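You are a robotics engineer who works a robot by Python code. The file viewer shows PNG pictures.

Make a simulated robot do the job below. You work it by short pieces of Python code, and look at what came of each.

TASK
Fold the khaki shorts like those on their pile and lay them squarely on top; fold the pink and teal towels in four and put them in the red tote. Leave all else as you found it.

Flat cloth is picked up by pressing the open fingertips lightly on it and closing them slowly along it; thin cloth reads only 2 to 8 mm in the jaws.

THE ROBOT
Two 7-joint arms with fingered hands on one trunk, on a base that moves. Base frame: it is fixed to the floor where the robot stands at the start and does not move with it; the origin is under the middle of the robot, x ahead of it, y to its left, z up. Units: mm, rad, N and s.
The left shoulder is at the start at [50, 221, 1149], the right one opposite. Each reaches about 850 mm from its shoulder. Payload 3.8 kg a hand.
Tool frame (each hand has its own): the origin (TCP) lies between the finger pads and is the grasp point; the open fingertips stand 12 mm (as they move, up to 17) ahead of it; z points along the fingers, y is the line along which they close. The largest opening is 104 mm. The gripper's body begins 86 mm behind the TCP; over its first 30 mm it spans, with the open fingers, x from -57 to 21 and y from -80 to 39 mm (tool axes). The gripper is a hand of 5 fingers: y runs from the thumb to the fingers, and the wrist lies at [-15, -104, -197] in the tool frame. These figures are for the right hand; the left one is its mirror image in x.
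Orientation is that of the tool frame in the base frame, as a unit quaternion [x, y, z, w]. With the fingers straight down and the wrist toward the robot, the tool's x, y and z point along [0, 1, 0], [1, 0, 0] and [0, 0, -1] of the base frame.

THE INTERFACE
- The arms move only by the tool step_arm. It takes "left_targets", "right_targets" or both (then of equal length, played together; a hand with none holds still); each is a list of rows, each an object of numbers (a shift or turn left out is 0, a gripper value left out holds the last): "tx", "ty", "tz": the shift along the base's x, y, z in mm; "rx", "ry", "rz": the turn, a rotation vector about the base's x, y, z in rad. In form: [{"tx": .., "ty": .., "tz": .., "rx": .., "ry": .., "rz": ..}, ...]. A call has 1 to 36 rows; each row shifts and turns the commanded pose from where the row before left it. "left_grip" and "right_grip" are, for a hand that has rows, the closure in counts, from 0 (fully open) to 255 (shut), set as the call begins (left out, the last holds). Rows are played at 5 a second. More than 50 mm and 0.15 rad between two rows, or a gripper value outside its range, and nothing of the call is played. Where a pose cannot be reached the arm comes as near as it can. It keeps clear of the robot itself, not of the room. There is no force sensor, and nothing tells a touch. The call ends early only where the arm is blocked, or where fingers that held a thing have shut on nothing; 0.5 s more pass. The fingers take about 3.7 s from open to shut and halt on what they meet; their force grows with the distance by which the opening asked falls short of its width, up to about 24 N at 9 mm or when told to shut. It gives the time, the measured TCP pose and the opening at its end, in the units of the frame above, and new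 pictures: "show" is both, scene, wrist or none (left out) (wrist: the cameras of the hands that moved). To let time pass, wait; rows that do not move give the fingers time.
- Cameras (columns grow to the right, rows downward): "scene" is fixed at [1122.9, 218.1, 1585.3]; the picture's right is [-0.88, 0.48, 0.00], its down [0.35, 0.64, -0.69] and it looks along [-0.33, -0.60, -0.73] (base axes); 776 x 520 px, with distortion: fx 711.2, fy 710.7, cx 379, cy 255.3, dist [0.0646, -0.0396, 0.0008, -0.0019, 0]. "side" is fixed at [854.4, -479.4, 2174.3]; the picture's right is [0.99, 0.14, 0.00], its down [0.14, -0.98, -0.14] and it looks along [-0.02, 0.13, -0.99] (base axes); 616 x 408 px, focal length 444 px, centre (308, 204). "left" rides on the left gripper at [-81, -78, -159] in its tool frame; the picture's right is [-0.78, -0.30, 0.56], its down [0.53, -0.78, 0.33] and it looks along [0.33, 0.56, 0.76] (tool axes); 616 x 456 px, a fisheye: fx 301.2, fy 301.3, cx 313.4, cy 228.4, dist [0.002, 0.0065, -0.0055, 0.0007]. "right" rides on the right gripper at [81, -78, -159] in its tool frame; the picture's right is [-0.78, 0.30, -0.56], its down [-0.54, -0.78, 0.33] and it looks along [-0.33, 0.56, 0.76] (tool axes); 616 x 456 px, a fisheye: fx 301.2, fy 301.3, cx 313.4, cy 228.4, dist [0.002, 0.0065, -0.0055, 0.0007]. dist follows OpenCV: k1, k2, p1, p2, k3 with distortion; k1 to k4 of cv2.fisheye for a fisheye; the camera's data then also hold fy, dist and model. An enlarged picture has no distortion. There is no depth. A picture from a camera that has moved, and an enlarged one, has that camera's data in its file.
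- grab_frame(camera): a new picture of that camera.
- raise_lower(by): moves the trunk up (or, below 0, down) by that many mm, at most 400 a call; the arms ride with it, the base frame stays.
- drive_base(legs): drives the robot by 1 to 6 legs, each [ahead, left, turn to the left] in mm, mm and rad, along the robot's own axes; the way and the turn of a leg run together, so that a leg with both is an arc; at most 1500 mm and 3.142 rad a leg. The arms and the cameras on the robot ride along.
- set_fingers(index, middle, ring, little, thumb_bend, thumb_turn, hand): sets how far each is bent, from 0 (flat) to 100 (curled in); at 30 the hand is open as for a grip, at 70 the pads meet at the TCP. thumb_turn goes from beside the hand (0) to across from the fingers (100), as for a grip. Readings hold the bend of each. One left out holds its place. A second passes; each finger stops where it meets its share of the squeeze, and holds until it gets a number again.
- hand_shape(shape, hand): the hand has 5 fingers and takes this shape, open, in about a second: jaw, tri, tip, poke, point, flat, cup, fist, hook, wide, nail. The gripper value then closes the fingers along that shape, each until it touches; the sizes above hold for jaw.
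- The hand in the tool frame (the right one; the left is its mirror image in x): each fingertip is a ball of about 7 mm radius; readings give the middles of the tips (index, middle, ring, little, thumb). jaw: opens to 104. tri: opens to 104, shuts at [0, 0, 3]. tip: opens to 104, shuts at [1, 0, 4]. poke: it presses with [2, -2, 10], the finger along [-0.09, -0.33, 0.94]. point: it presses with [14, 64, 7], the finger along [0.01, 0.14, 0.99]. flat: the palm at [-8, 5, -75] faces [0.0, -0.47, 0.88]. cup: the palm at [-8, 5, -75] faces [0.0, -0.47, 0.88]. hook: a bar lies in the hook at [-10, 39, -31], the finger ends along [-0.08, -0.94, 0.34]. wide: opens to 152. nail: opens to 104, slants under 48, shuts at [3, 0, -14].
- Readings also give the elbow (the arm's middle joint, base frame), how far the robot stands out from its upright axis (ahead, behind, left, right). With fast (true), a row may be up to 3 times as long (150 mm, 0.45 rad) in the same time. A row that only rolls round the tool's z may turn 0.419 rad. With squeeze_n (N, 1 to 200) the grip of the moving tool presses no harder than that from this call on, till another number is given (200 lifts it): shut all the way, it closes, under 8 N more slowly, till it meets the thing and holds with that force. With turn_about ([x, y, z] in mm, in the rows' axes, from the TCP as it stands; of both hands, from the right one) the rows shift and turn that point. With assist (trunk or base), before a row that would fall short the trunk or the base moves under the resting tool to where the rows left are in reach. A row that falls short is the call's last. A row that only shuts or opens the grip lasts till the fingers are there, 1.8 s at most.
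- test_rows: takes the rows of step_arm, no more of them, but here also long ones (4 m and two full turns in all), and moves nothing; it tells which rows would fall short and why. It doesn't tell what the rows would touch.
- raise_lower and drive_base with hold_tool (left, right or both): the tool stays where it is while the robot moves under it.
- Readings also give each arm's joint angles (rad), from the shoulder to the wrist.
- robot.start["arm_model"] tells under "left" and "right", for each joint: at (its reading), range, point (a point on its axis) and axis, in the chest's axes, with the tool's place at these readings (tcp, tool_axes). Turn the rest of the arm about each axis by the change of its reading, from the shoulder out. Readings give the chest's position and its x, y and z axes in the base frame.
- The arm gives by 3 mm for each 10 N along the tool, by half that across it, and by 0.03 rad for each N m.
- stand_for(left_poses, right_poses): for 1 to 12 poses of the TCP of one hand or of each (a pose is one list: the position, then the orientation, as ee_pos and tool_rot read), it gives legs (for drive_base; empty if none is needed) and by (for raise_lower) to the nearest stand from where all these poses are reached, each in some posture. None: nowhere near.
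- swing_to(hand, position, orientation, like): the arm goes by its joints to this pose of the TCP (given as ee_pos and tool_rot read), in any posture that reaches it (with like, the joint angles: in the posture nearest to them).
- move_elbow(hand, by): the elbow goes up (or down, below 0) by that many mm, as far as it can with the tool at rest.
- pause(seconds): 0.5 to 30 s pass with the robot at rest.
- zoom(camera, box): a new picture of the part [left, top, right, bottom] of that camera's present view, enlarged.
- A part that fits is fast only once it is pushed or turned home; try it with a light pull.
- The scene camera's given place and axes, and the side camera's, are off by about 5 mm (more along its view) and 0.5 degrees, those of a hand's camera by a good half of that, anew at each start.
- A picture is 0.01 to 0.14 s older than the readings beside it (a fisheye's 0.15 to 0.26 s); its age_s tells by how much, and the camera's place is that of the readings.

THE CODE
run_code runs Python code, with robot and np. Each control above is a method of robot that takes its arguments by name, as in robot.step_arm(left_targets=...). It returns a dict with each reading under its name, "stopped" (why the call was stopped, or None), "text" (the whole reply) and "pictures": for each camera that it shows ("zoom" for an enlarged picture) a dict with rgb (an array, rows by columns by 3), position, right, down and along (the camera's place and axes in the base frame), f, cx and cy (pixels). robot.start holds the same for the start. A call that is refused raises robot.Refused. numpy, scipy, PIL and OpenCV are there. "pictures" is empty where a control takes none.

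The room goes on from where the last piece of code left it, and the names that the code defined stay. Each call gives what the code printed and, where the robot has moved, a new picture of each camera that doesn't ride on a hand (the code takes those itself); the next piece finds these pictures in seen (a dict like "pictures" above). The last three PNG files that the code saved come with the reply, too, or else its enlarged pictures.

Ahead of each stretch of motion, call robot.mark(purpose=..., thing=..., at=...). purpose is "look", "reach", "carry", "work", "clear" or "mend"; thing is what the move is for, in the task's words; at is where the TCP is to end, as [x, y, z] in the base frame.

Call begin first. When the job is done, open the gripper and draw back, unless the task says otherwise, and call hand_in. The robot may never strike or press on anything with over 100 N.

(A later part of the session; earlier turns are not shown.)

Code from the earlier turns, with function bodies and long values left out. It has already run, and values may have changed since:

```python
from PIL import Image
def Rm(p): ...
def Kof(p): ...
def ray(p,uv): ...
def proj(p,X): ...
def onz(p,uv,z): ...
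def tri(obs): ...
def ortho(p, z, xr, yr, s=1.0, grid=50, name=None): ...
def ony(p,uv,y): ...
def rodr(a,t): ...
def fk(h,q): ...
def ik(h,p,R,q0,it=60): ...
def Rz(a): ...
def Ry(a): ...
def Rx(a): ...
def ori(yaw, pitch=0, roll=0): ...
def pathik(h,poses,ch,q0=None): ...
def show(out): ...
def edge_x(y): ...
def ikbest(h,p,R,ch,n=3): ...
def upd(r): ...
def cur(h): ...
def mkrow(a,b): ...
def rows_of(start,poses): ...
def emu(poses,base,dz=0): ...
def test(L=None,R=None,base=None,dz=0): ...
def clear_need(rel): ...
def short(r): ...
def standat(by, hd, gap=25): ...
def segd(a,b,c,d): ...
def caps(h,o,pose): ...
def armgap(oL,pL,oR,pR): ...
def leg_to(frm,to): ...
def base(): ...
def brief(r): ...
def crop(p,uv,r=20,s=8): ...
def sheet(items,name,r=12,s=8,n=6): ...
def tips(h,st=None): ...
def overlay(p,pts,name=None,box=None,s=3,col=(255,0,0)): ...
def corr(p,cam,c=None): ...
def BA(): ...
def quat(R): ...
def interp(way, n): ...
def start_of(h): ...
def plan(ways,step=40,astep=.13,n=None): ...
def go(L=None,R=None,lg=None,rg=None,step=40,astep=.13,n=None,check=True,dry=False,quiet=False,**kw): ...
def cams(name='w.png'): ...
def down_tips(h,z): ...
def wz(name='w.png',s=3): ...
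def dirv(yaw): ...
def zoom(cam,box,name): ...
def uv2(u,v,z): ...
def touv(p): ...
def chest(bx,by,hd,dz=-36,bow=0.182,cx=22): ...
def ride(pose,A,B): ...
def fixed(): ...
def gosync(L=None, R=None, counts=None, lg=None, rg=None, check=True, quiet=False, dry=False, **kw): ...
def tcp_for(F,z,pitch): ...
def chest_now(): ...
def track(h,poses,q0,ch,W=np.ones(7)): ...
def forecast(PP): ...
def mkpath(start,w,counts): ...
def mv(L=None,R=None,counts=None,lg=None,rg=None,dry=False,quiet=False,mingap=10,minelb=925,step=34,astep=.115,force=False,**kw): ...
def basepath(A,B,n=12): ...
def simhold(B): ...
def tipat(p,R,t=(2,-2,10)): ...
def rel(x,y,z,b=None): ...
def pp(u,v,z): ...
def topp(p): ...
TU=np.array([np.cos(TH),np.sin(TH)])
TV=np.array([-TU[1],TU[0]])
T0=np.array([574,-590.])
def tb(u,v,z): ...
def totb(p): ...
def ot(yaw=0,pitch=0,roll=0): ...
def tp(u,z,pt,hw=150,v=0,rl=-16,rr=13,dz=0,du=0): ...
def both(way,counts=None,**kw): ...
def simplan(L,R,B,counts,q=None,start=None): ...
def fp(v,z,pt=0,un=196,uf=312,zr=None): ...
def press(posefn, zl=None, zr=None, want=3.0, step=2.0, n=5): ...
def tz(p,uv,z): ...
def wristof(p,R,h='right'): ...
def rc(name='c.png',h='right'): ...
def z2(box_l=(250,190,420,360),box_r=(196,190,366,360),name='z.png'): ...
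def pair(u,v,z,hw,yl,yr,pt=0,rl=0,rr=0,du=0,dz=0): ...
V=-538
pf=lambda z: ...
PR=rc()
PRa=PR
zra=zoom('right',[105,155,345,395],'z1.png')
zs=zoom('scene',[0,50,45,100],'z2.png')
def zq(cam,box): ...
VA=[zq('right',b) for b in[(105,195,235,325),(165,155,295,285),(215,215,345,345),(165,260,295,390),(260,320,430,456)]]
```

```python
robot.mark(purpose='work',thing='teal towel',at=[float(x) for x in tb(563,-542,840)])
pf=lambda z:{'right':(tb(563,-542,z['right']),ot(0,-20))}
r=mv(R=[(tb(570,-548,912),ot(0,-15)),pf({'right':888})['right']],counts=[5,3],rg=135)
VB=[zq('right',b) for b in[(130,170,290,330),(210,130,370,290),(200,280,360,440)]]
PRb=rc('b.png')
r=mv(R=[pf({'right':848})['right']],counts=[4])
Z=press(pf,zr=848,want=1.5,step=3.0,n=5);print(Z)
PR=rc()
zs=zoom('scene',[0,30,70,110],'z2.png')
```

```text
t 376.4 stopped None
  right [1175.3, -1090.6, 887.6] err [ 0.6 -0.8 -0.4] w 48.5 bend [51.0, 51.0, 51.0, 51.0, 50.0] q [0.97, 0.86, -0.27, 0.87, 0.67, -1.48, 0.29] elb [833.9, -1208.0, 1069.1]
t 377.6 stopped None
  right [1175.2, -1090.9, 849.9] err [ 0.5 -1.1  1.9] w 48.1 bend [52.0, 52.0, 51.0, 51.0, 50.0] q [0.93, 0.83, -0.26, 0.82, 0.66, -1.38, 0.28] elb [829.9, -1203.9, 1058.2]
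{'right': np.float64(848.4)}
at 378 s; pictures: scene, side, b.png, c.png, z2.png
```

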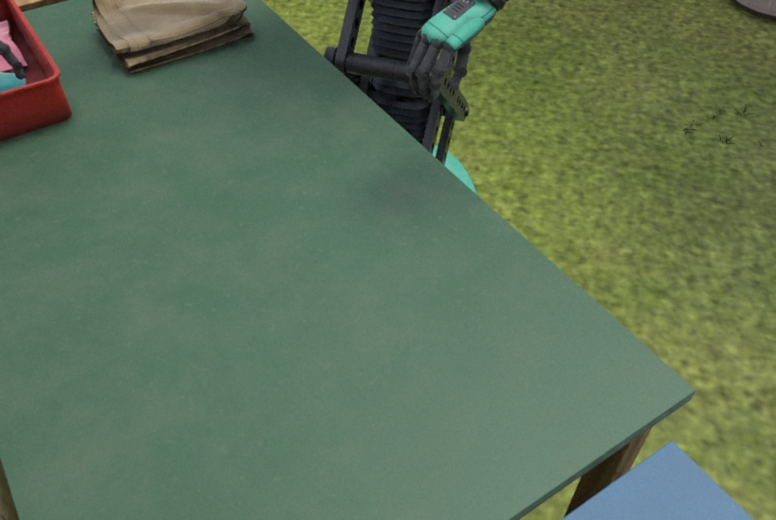

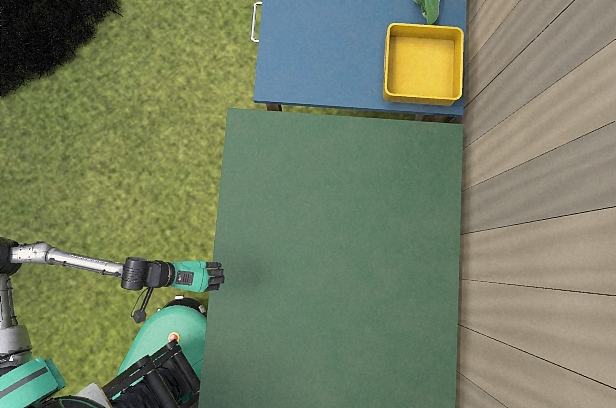

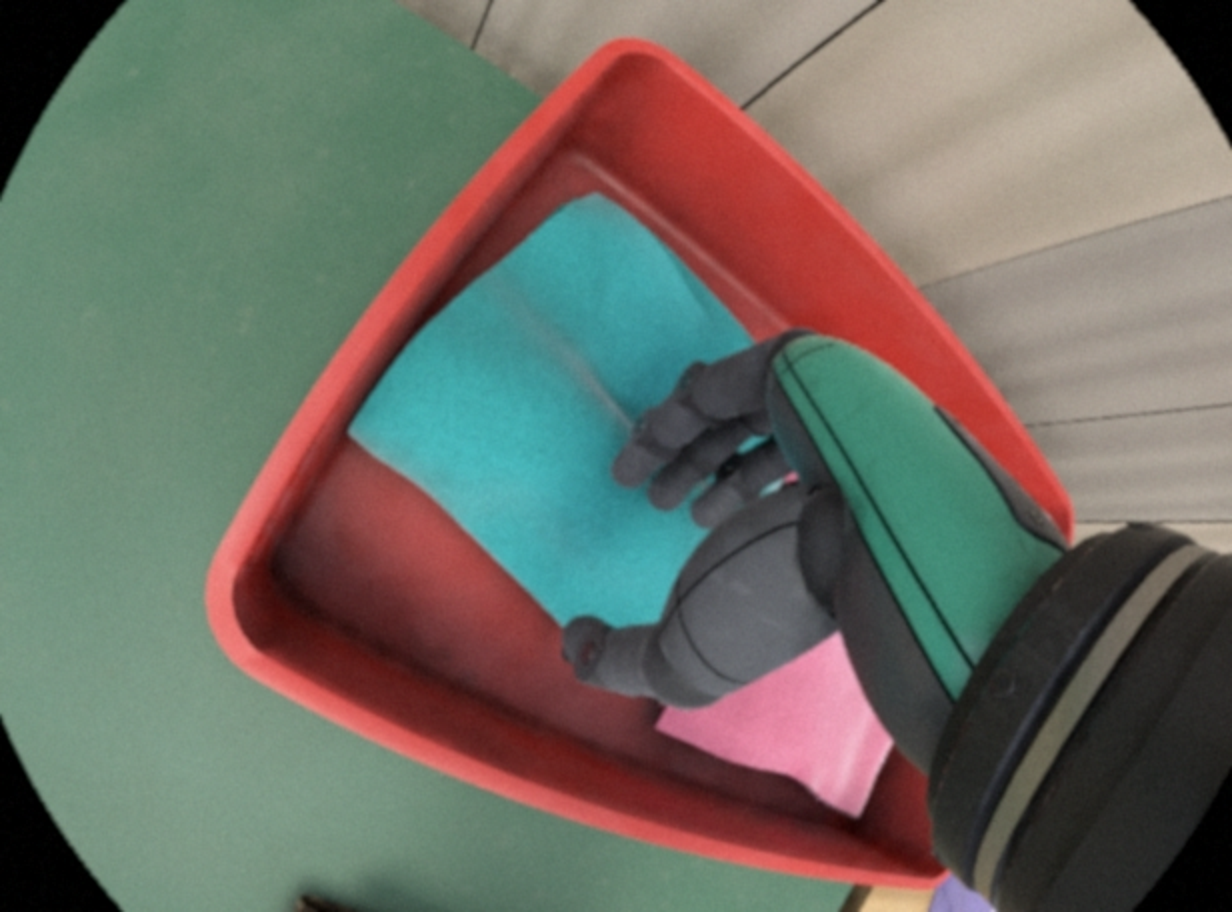

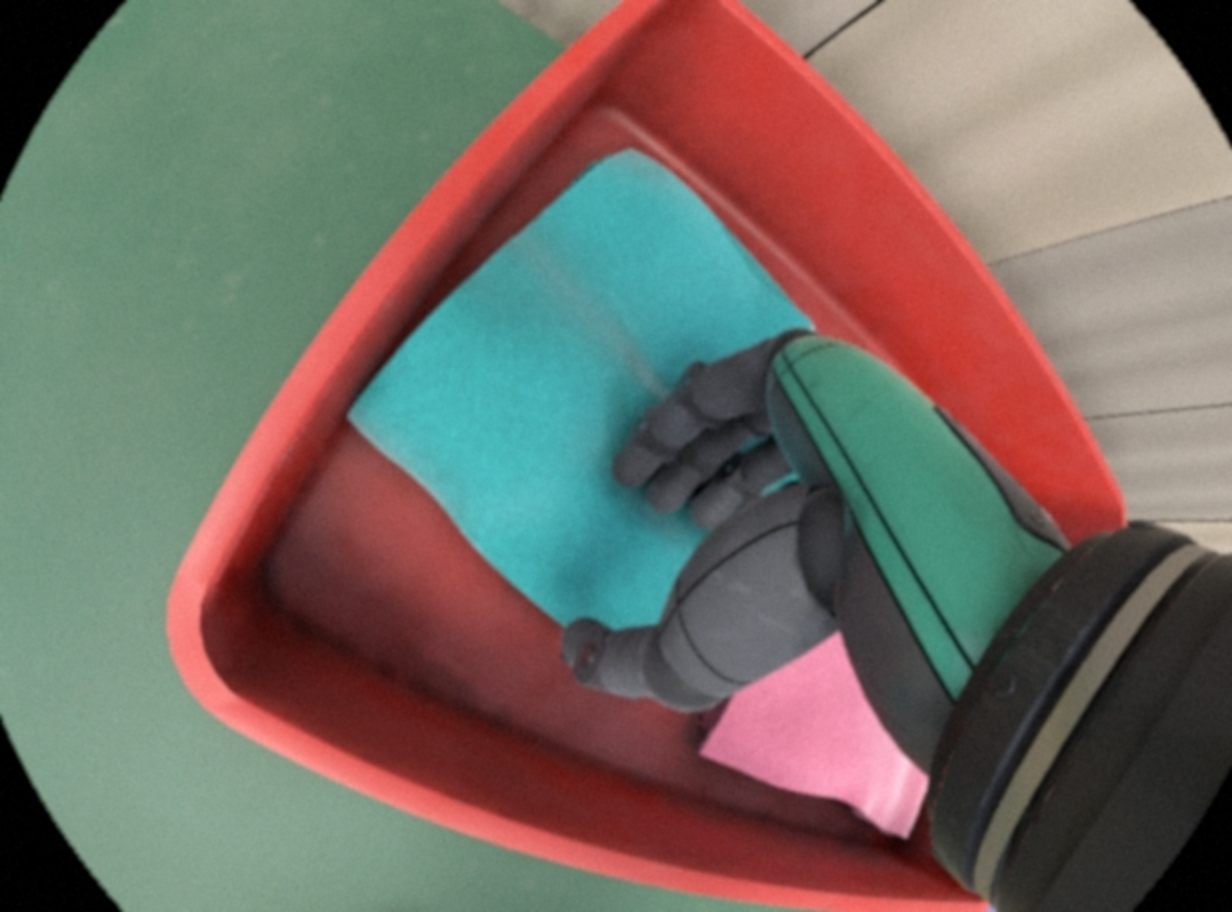

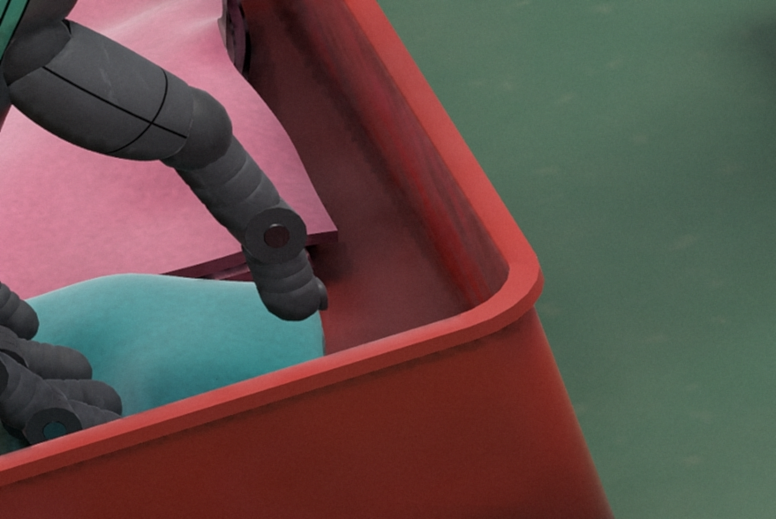

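```python
print(np.array(tips('right')).round(1))
import cv2
from scipy import ndimage as ndi
def samp(P,pts):
    uv=proj(P,pts.reshape(-1,3)).reshape(pts.shape[:2]+(2,)).astype(np.float32)
    g=P.get('_hp')
    if g is None:
        im=P['rgb'].astype(np.float32);l=np.log(im.sum(2)+10)
        g=P['_hp']=(ndi.gaussian_filter(l,1.2)-ndi.gaussian_filter(l,7)).astype(np.float32)
    ok=(uv[...,0]>2)&(uv[...,1]>2)&(uv[...,0]<g.shape[1]-3)&(uv[...,1]<g.shape[0]-3)
    return cv2.remap(g,uv[...,0],uv[...,1],cv2.INTER_LINEAR),ok
def mosaic(V,pts):
    acc=np.zeros(pts.shape[:2],np.float32);n=np.zeros_like(acc)
    for P in V:
        a,ok=samp(P,pts);acc+=a*ok;n+=ok
    return acc/np.maximum(n,1),n>0
def sweep(VA,VB,ur,vr,zs_,res=0.8,win=9,dB=np.zeros(3)):
    U,Vv=np.meshgrid(np.arange(ur[1],ur[0],-res),np.arange(vr[1],vr[0],-res),indexing='ij')
    XY=T0+U[...,None]*TU+Vv[...,None]*TV;C=[]
    for z in zs_:
        pts=np.dstack([XY,np.full(U.shape,z)])
        a,oa=mosaic(VA,pts);b,ob=mosaic(VB,pts+dB)
        a=np.clip(a,-.04,.04);b=np.clip(b,-.04,.04)
        f=lambda x:ndi.gaussian_filter(x,win)
        C.append(f(a*b*oa*ob)/np.sqrt(f(a*a)*f(b*b)+1e-12))
    C=np.array(C);return U,Vv,np.array(zs_)[C.argmax(0)],C.max(0)
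U,Vv,H,Cq=sweep(VA[:4],VB,(520,730),(-650,-440),np.arange(810,872,2.),res=1.0,win=7)
np.set_printoptions(linewidth=200)
print('v',Vv[0,10::16].round().astype(int))
for i in range(10,U.shape[0],12): print(int(U[i,0]),' '.join('%4d'%H[i,j] if Cq[i,j]>.3 else '   .' for j in range(10,U.shape[1],16)))
print(np.median(Cq))
```

```text
[[ 1202.3 -1082.8   835.8]
 [ 1203.2 -1100.1   835.8]
 [ 1207.  -1116.3   840. ]
 [ 1215.9 -1129.8   849.1]
 [ 1144.1 -1093.1   857.9]]
v [-450 -466 -482 -498 -514 -530 -546 -562 -578 -594 -610 -626 -642]
720    .    .    .    .    .    .    .    .    .    .    .    .    .
708    .    .    .    .    .    .    .    .    .    .    .    .    .
696    .    .    .    .    .    .    .    .    .    .    .    .    .
684    .    .    .    .    .    .    .    .    .    .    .    .    .
672    .    .    .    .    .    .    .    .    .    .    .    .    .
660  812  810    .    .    .    .    .    .    .    .    .    .    .
648  816  816    .    .    .    .    .    .    .    .    .    .    .
636  818  818    .    .    .    .    .    .    .    .    .    .    .
624  820  820    .    .    .    .    .    .    .    .    .    .    .
612  822    .    .    .    .    .    .    .    .    .    .    .    .
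600  820    .    .    .    .    .    .    .    .    .    .    .    .
588  818    .    .    .    .    .    .    .    .    .    .    .    .
576  810    .    .    .    .    .    .    .    .    .    .    .    .
564  810  818  818    .    .    .    .    .    .    .    .    .    .
552  818  818  820  822  822  822  824    .    .    .    .    .    .
540    .  820  820  822  822  822  828  828    .    .    .    .    .
528    .    .    .    .  824  824  830    .    .    .    .    .    .
0.07970435
at 378 s; pictures: none, as the robot has not moved
```

```python
best=[]
for dx in np.arange(-3,3.1,1.):
  for dy in np.arange(-3,3.1,1.):
    U,Vv,H,Cq=sweep(VA[:4],VB,(570,690),(-530,-480),np.arange(816,866,2.),res=1.0,win=7,dB=np.array([dx,dy,0]))
    best.append((round(float(np.median(Cq)),3),dx,dy,np.median(H)))
print(sorted(best)[::-1][:6])
```

```text
[(0.528, np.float64(-3.0), np.float64(2.0), np.float64(832.0)), (0.474, np.float64(-3.0), np.float64(3.0), np.float64(832.0)), (0.405, np.float64(-2.0), np.float64(3.0), np.float64(838.0)), (0.383, np.float64(-3.0), np.float64(1.0), np.float64(828.0)), (0.23, np.float64(-2.0), np.float64(2.0), np.float64(838.0)), (0.194, np.float64(-3.0), np.float64(0.0), np.float64(826.0))]
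at 378 s; pictures: none, as the robot has not moved
```

```python
best=[]
for dx in (-4.5,-4,-3.5,-3):
  for dy in (1.5,2,2.5,3):
    U,Vv,H,Cq=sweep(VA[:4],VB,(560,700),(-540,-470),np.arange(810,862,2.),res=1.0,win=6,dB=np.array([dx,dy,0]))
    best.append((round(float(np.mean(Cq)),3),dx,dy,np.median(H)))
print(sorted(best)[::-1][:5])
_,dx,dy,_=sorted(best)[-1]
U,Vv,H,Cq=sweep(VA[:4],VB,(520,730),(-650,-440),np.arange(806,872,1.5),res=1.0,win=5,dB=np.array([dx,dy,0]))
print('v  ',' '.join('%4d'%Vv[0,j] for j in range(10,U.shape[1],14)))
for i in range(10,U.shape[0],10): print(int(U[i,0]),' '.join('%4d'%H[i,j] if Cq[i,j]>.33 else '   .' for j in range(10,U.shape[1],14)))
```

```text
[(0.515, -4, 1.5, np.float64(820.0)), (0.496, -3.5, 1.5, np.float64(824.0)), (0.495, -3.5, 2, np.float64(824.0)), (0.489, -4.5, 1.5, np.float64(820.0)), (0.486, -4, 2, np.float64(822.0))]
v   -450 -464 -478 -492 -506 -520 -534 -548 -562 -576 -590 -604 -618 -632 -646
720    .    .    .    .    .    .  837  837    .    .    .    .    .    .    .
710    .    .    .    .    .    .  846  842  834    .    .    .    .    .    .
700    .    .    .    .    .  851  852  848  839    .    .    .    .    .    .
690    .    .    .    .    .  860  858  855  839    .    .    .    .    .    .
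680    .    .  813  813  810  869  867  863    .    .    .    .    .    .    .
670    .  809  813  812  810  806    .    .    .    .    .    .    .    .    .
660  816  816  813  813  810  807    .    .    .    .    .    .    .    .    .
650  819  819  816  815  815  810  806    .    .    .    .    .    .    .    .
640  825  822  821  819  819  815  810    .    .    .    .    .    .    .    .
630  827  825  824  824  825  825  821    .    .    .    .    .    .    .    .
620  830  825  825  827  828  828  827  854    .    .    .    .    .    .    .
610  833  825  827  828  828  828  827  824    .    .    .    .    .    .    .
600  834    .  827  825  827  827  827  824  824    .  822    .    .    .    .
590  836    .  822  822  824  824  822  822  822  822  821    .    .  806    .
580  837    .    .  819  816  815  812  815  818  818  818    .    .    .    .
570  828    .    .    .  806  806  806  806  810  813  815    .    .    .    .
560  827    .    .    .    .    .    .    .  806  806  807    .    .    .    .
550    .    .    .    .    .    .    .    .    .    .    .    .    .    .    .
540  809    .    .    .    .    .    .    .    .    .    .    .    .    .    .
530    .    .    .    .    .    .    .    .    .    .  858    .    .    .    .
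at 378 s; pictures: none, as the robot has not moved
```

```python
robot.mark(purpose='work',thing='teal towel',at=[float(x) for x in tb(522,-535,836)])
pf=lambda z:{'right':(tb(546,-535,z['right']),ot(0,-16))}
r=mv(R=[(tb(561,-541,866),ot(0,-19)),(tb(547,-535,866),ot(0,-16)),pf({'right':840})['right']],counts=[2,2,3],rg=195,force=True)
if not r['stopped']:
    Z=press(pf,zr=840,want=2.0,step=2.5,n=4);print(Z)
print(np.array(tips('right')).round(1),[totb(p).round() for p in tips('right')])
PR=rc()
zs=zoom('scene',[0,30,70,110],'z2.png')
```

```text
t 379.5 stopped None
  right [1157.7, -1084.7, 840.4] err [ 0.4 -0.6  0.4] w 24.1 bend [61.0, 61.0, 61.0, 60.0, 61.0] q [0.72, 0.88, -0.2, 1.07, 0.68, -1.36, 0.41] elb [811.9, -1235.0, 1035.9]
{'right': (837.5, np.float64(838.7))}
{'right': (835.0, np.float64(836.6))}
{'right': (832.5, np.float64(835.3))}
{'right': np.float64(833.3)}
[[ 1174.5 -1077.2   826.3]
 [ 1176.2 -1095.    826.2]
 [ 1178.8 -1110.8   829.8]
 [ 1185.4 -1125.4   839.8]
 [ 1138.  -1086.5   837.1]] [array([ 564., -529.]), array([ 564., -547.]), array([ 566., -563.]), array([ 571., -578.]), array([ 527., -536.])]
at 381 s; pictures: scene, side, c.png, z2.png
```

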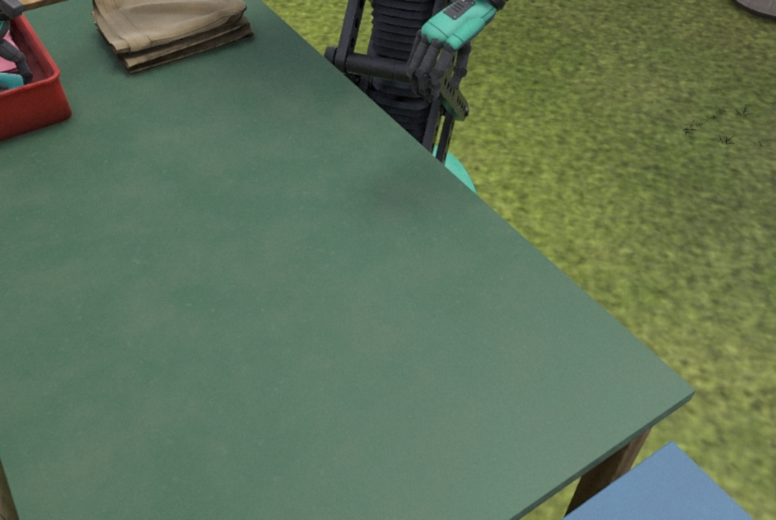

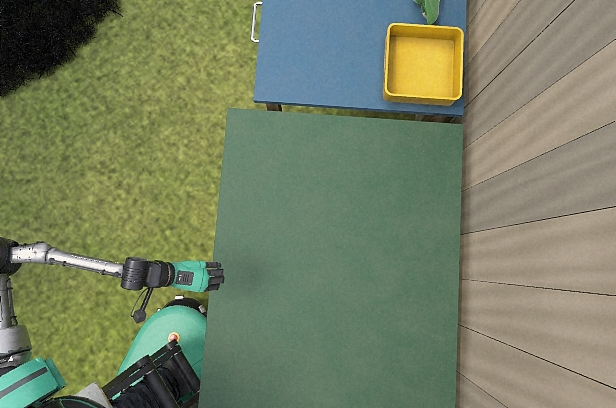

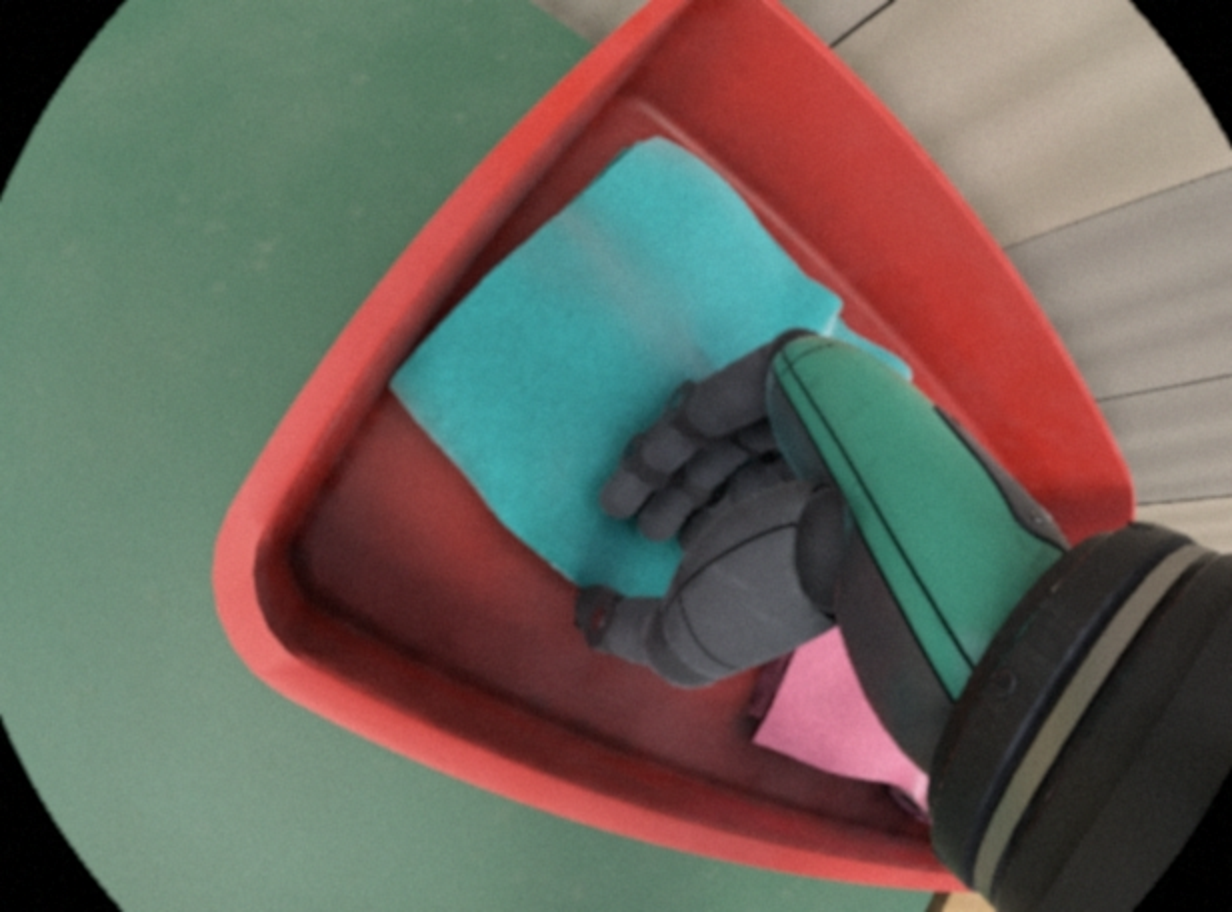

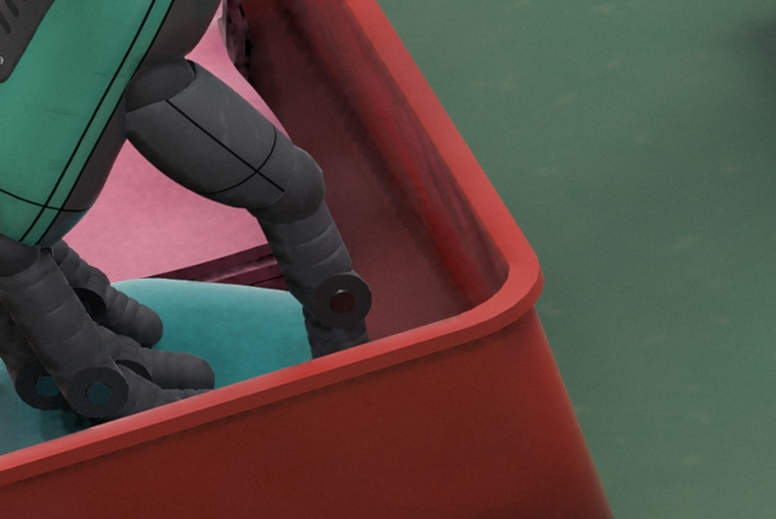

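```python
r=mv(R=[(tb(522,-535,833),ot(0,-17))],counts=[4])
PR=rc('b.png')
robot.mark(purpose='clear',thing='teal towel',at=[float(x) for x in tb(540,-575,945)])
r=mv(R=[(tb(526,-535,862),ot(0,-17)),(tb(535,-545,915),ot(0,-12)),(tb(535,-590,950),ot(0,2))],counts=[2,2,3])
PR=rc()
zs=zoom('scene',[0,0,120,140],'z2.png')
```

```text
t 382.7 stopped None
  right [1134.1, -1085.7, 834.3] err [0.8 0.1 1.3] w 25.6 bend [61.0, 60.0, 60.0, 60.0, 60.0] q [0.6, 0.91, -0.16, 1.21, 0.71, -1.39, 0.48] elb [799.9, -1255.0, 1028.1]
t 384.6 stopped None
  right [1150.5, -1140.4, 950.6] err [ 0.2 -0.7  0.6] w 25.3 bend [60.0, 61.0, 61.0, 60.0, 61.0] q [0.18, 1.13, 0.24, 1.59, 0.75, -1.29, 0.58] elb [772.1, -1335.0, 1062.0]
at 385 s; pictures: scene, side, b.png, c.png, z2.png
```

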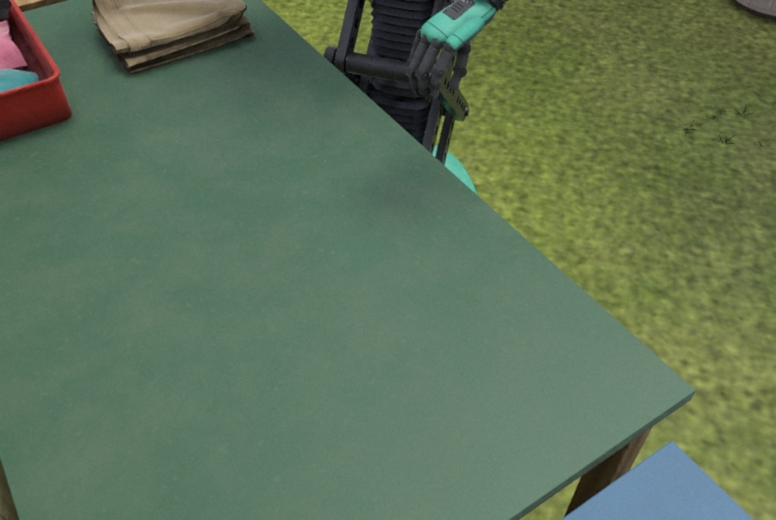

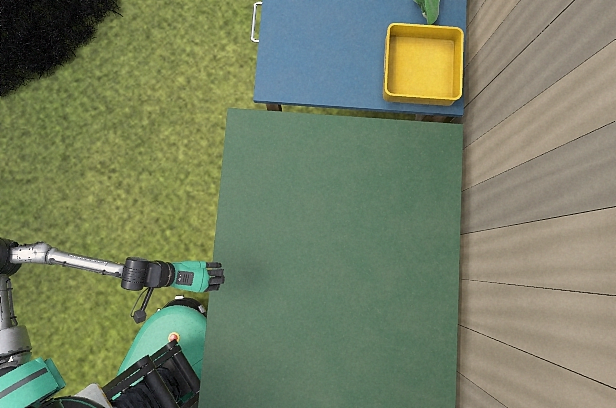

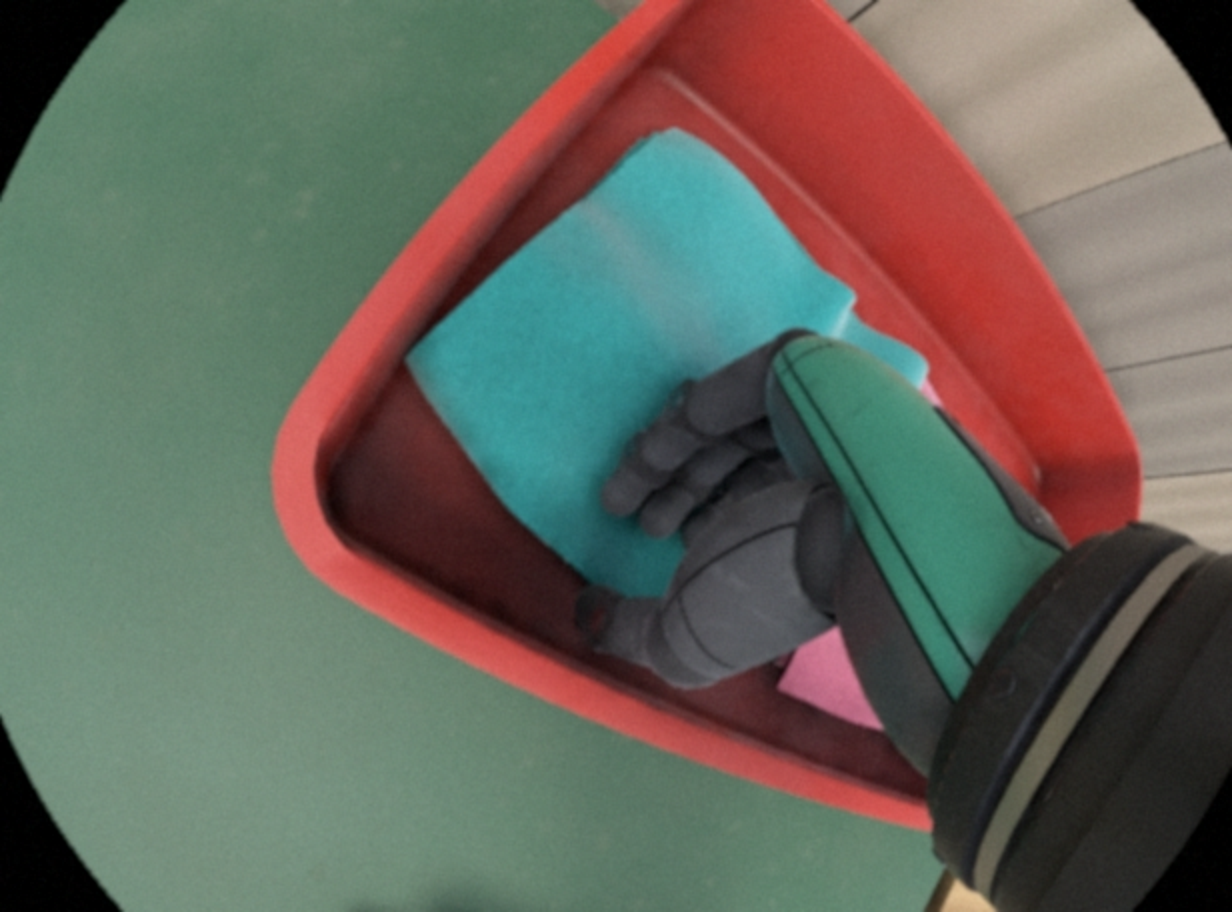

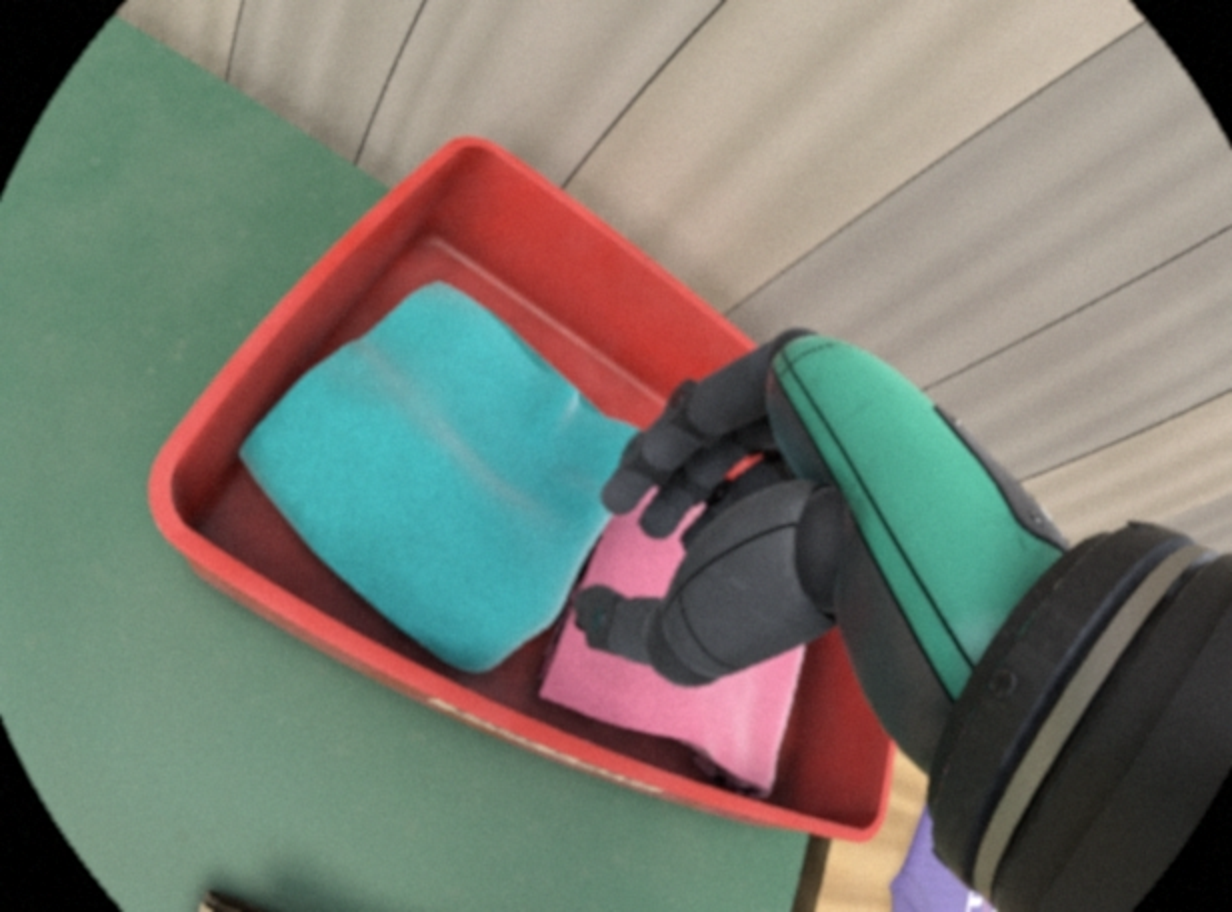

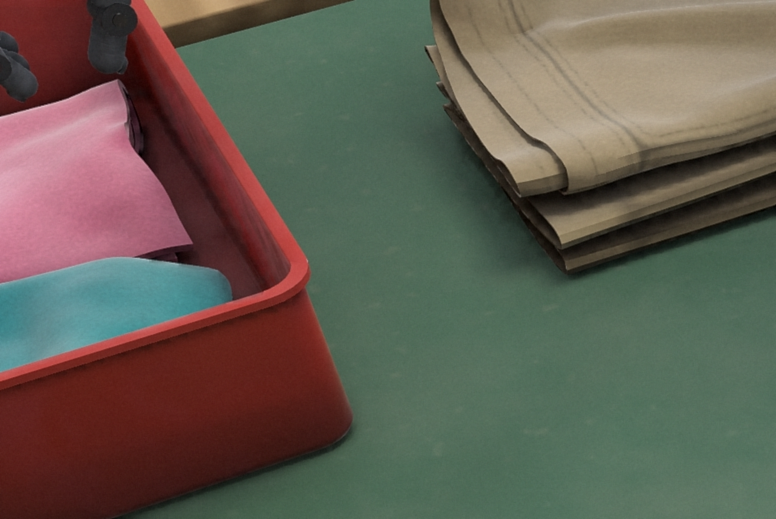

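```python
VA=[zq('right',b) for b in[(110,160,240,290),(170,130,300,260),(210,180,340,310),(170,230,300,360),(260,290,410,440)]]
PRa=PR
robot.mark(purpose='clear',thing='pink and teal towels',at=[float(x) for x in tb(520,-700,955)])
r=mv(R=[(tb(530,-700,950),ot(0,2))],counts=[6],rg=0)
PR=rc()
VB=[zq('right',b) for b in[(40,110,170,240),(100,80,230,210),(140,130,270,260),(90,180,220,310),(160,220,310,370),(230,160,380,310)]]
Image.fromarray(np.vstack([np.hstack([VB[i]['rgb'] for i in(0,1,2)]),np.hstack([VB[i]['rgb'] for i in(3,4,5)])])).save('z1.png')
```

```text
t 386.3 stopped None
  right [1153.6, -1250.1, 949.6] err [ 0.3 -0.3 -0.4] w 97.3 bend [31.0, 30.0, 30.0, 30.0, 35.0] q [-0.08, 1.05, 0.66, 1.51, 0.82, -1.27, 0.27] elb [741.0, -1357.0, 1044.9]
at 387 s; pictures: scene, side, c.png, z1.png
```

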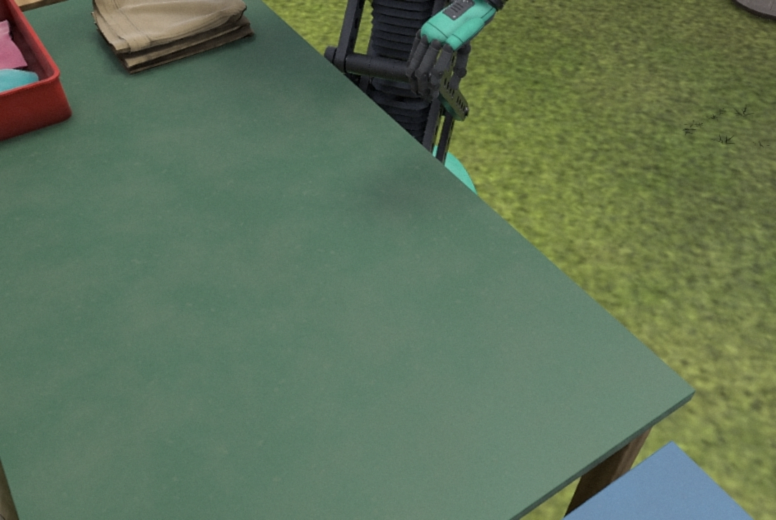

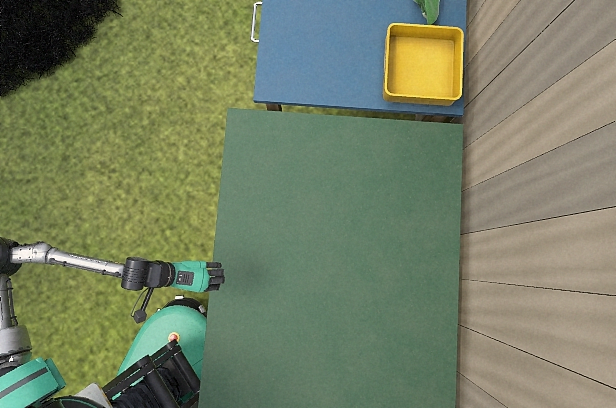

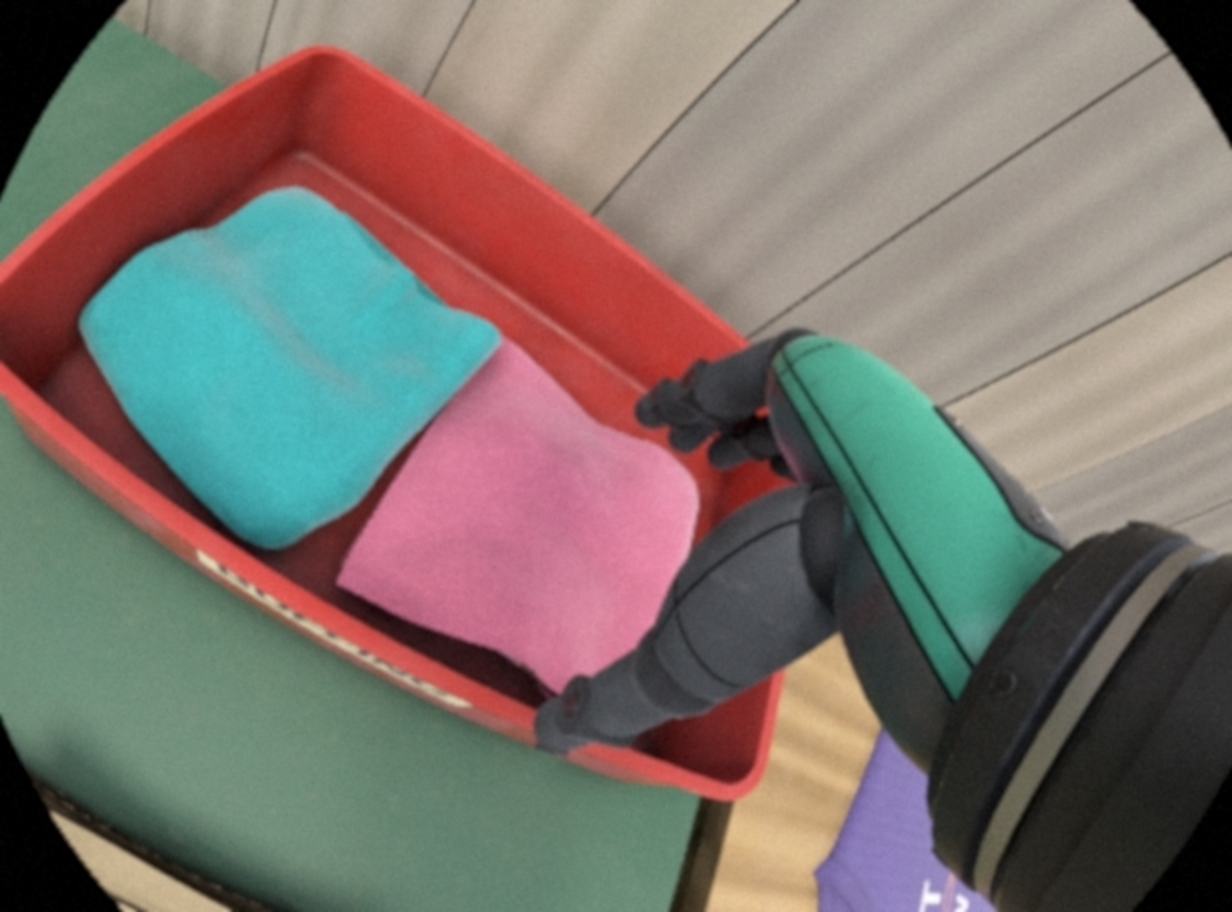

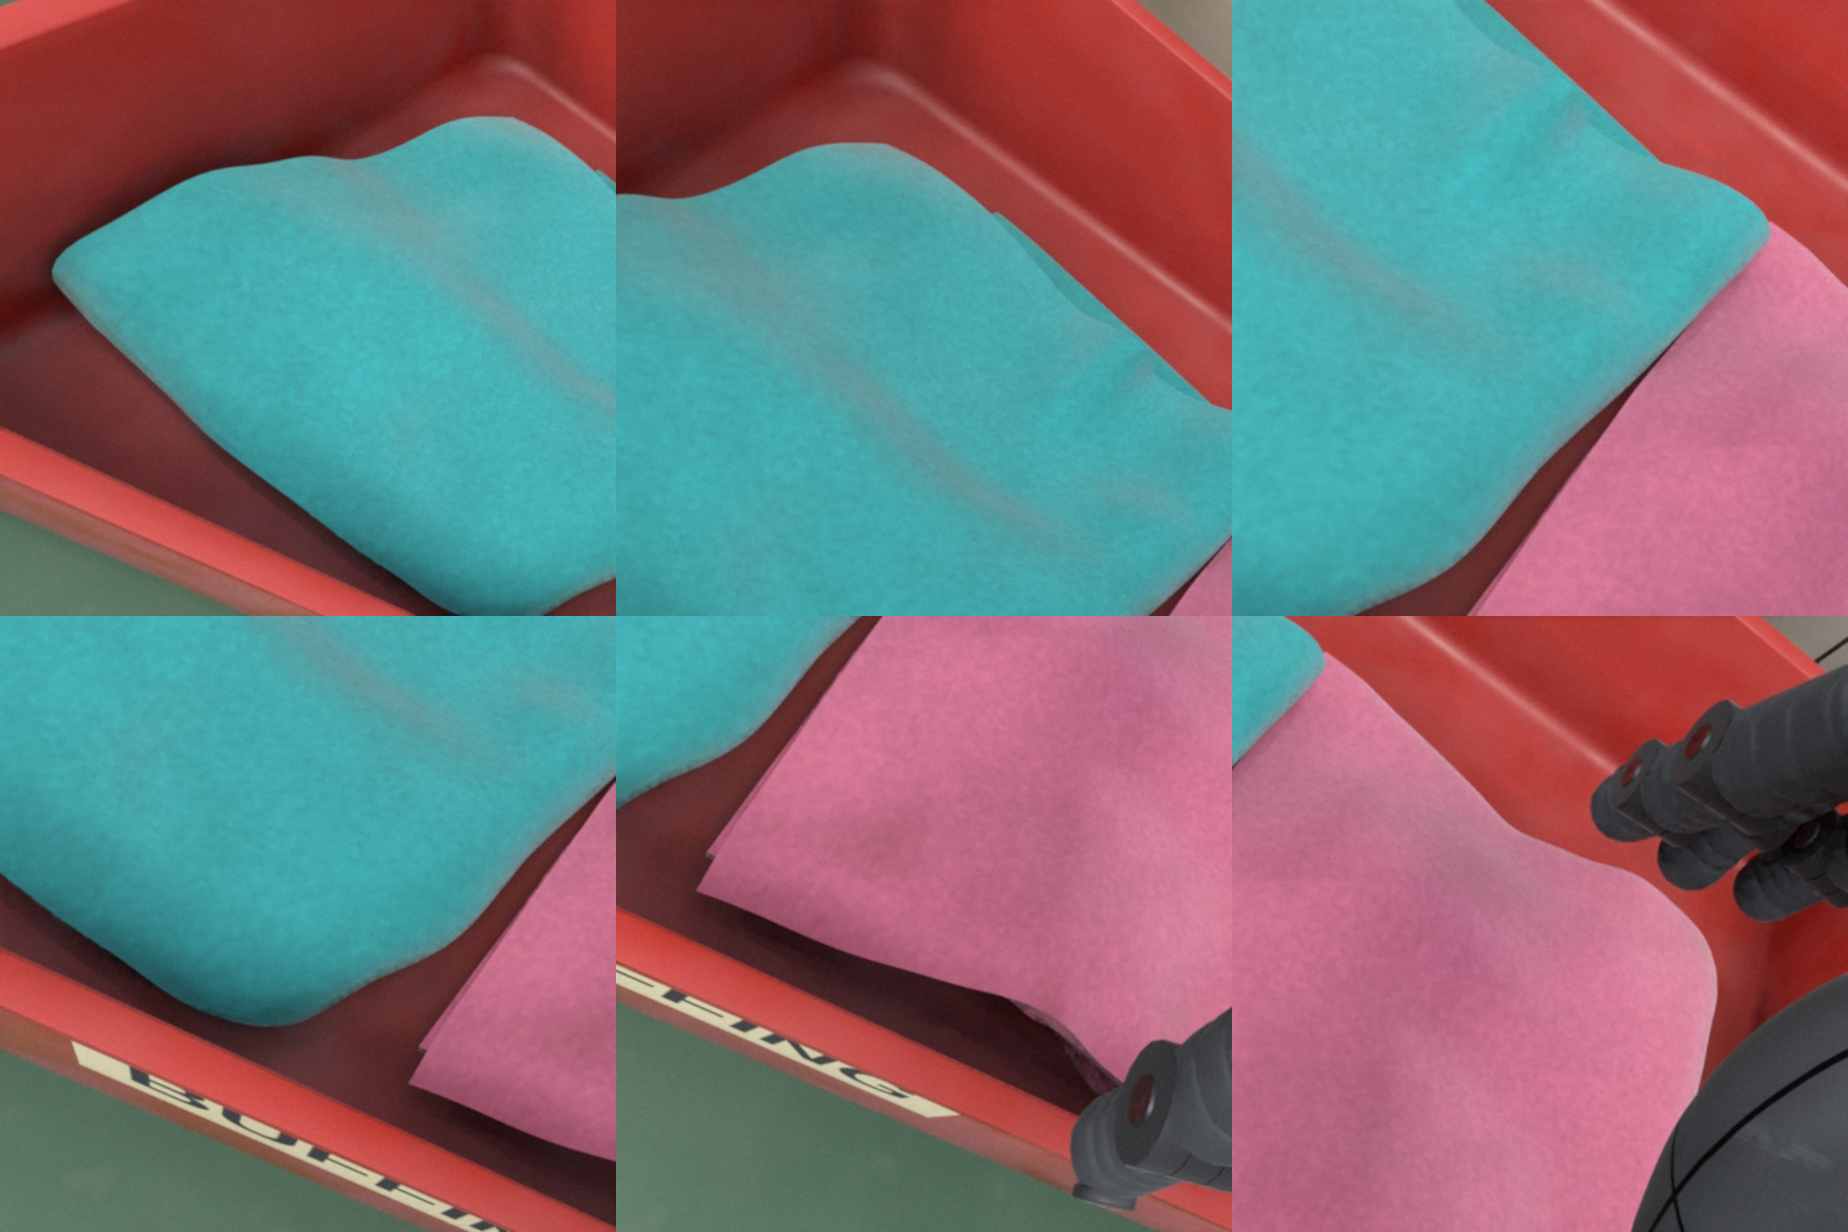

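```python
print('floor corner',tri([(PRa,(433/2,240/2)),(PR,(303/2,155/2))]))
best=[]
for du in np.arange(-3,3.1,.75):
    d=np.r_[TU*du,0]
    U,Vv,H,Cq=sweep(VA[:4],VB[:4],(540,670),(-590,-480),np.arange(812,870,1.5),res=1.0,win=5,dB=d)
    best.append((round(float(np.mean(Cq)),3),du,np.median(H)))
print(sorted(best)[::-1][:3]);du=sorted(best)[-1][1]
U,Vv,H,Cq=sweep(VA,VB,(490,730),(-820,-440),np.arange(806,876,1.5),res=1.0,win=5,dB=np.r_[TU*du,0])
print('v  ',' '.join('%4d'%Vv[0,j] for j in range(10,U.shape[1],16)))
for i in range(10,U.shape[0],12): print(int(U[i,0]),' '.join('%4d'%H[i,j] if Cq[i,j]>.36 else '   .' for j in range(10,U.shape[1],16)))
ortho(PR,835,(1050,1400),(-1420,-950),2,name='o.png')
```

```text
floor corner (array([1320.9, -995.7,  830.4]), [array([-1.6,  2.4]), array([ 1.5, -2.3])])
[(0.179, np.float64(0.75), np.float64(839.0)), (0.176, np.float64(1.5), np.float64(839.0)), (0.175, np.float64(3.0), np.float64(840.5))]
v   -450 -466 -482 -498 -514 -530 -546 -562 -578 -594 -610 -626 -642 -658 -674 -690 -706 -722 -738 -754 -770 -786 -802 -818
720    .    .    .    .    .    .    .    .    .    .    .    .    .    .    .    .    .    .    .    .    .    .    .    .
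708    .    .    .    .    .    .    .    .    .    .    .    .    .    .    .    .    .    .    .    .    .    .    .    .
696    .  825    .    .    .    .    .    .    .    .    .    .    .    .    .    .    .    .    .    .    .    .    .    .
684  830  831    .    .    .    .    .    .    .    .    .    .    .    .    .    .    .    .    .    .    .    .    .    .
672  831  836  833    .    .    .    .    .    .    .    .    .  813    .    .    .    .    .    .    .    .    .  812  828
660  831  840    .    .    .    .    .    .    .    .    .    .  812    .    .    .    .    .    .    .    .    .  827    .
648  828  842  842    .    .    .    .    .    .    .    .    .    .    .    .    .    .    .    .    .    .    .    .    .
636  830  840    .    .    .    .    .    .    .    .    .    .    .    .    .    .    .    .    .    .    .  842    .  816
624  833  837    .    .    .    .    .    .    .    .    .    .    .    .    .    .    .    .    .    .    .    .  840  807
612  839  839    .    .    .    .    .    .    .    .    .    .    .    .    .    .    .    .    .    .    .    .    .  818
600  846  849    .    .    .    .    .    .    .    .    .  842  842    .    .    .    .    .    .    .    .    .    .  825
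588  852  852    .    .    .    .    .    .    .    .    .  842    .    .    .    .    .    .    .    .  866  875    .  825
576  858  855    .    .    .    .    .    .    .    .    .  845    .    .    .    .    .    .    .    .  869    .    .    .
564  858  858    .    .    .    .    .    .    .    .  848  816    .    .    .    .    .    .    .    .  870    .    .    .
552  854    .    .    .    .    .    .    .    .    .  846    .    .    .    .    .    .    .    .    .  870    .    .    .
540  852    .    .    .    .    .    .    .    .    .  836  846    .    .    .    .    .    .    .    .    .    .    .    .
528    .    .    .    .    .    .    .    .    .    .  836  833    .    .    .    .  806  806    .    .    .    .    .    .
516  833    .  875  875    .    .    .    .    .    .  836  848    .    .    .  807  806    .    .    .    .    .    .    .
504  834    .    .  875  875    .    .    .    .    .    .    .    .    .    .    .    .    .    .    .    .    .    .    .
492    .    .    .  863    .    .    .    .    .  867    .    .    .    .    .  815  810  821  818    .    .    .    .    .
at 387 s; pictures: o.png
```

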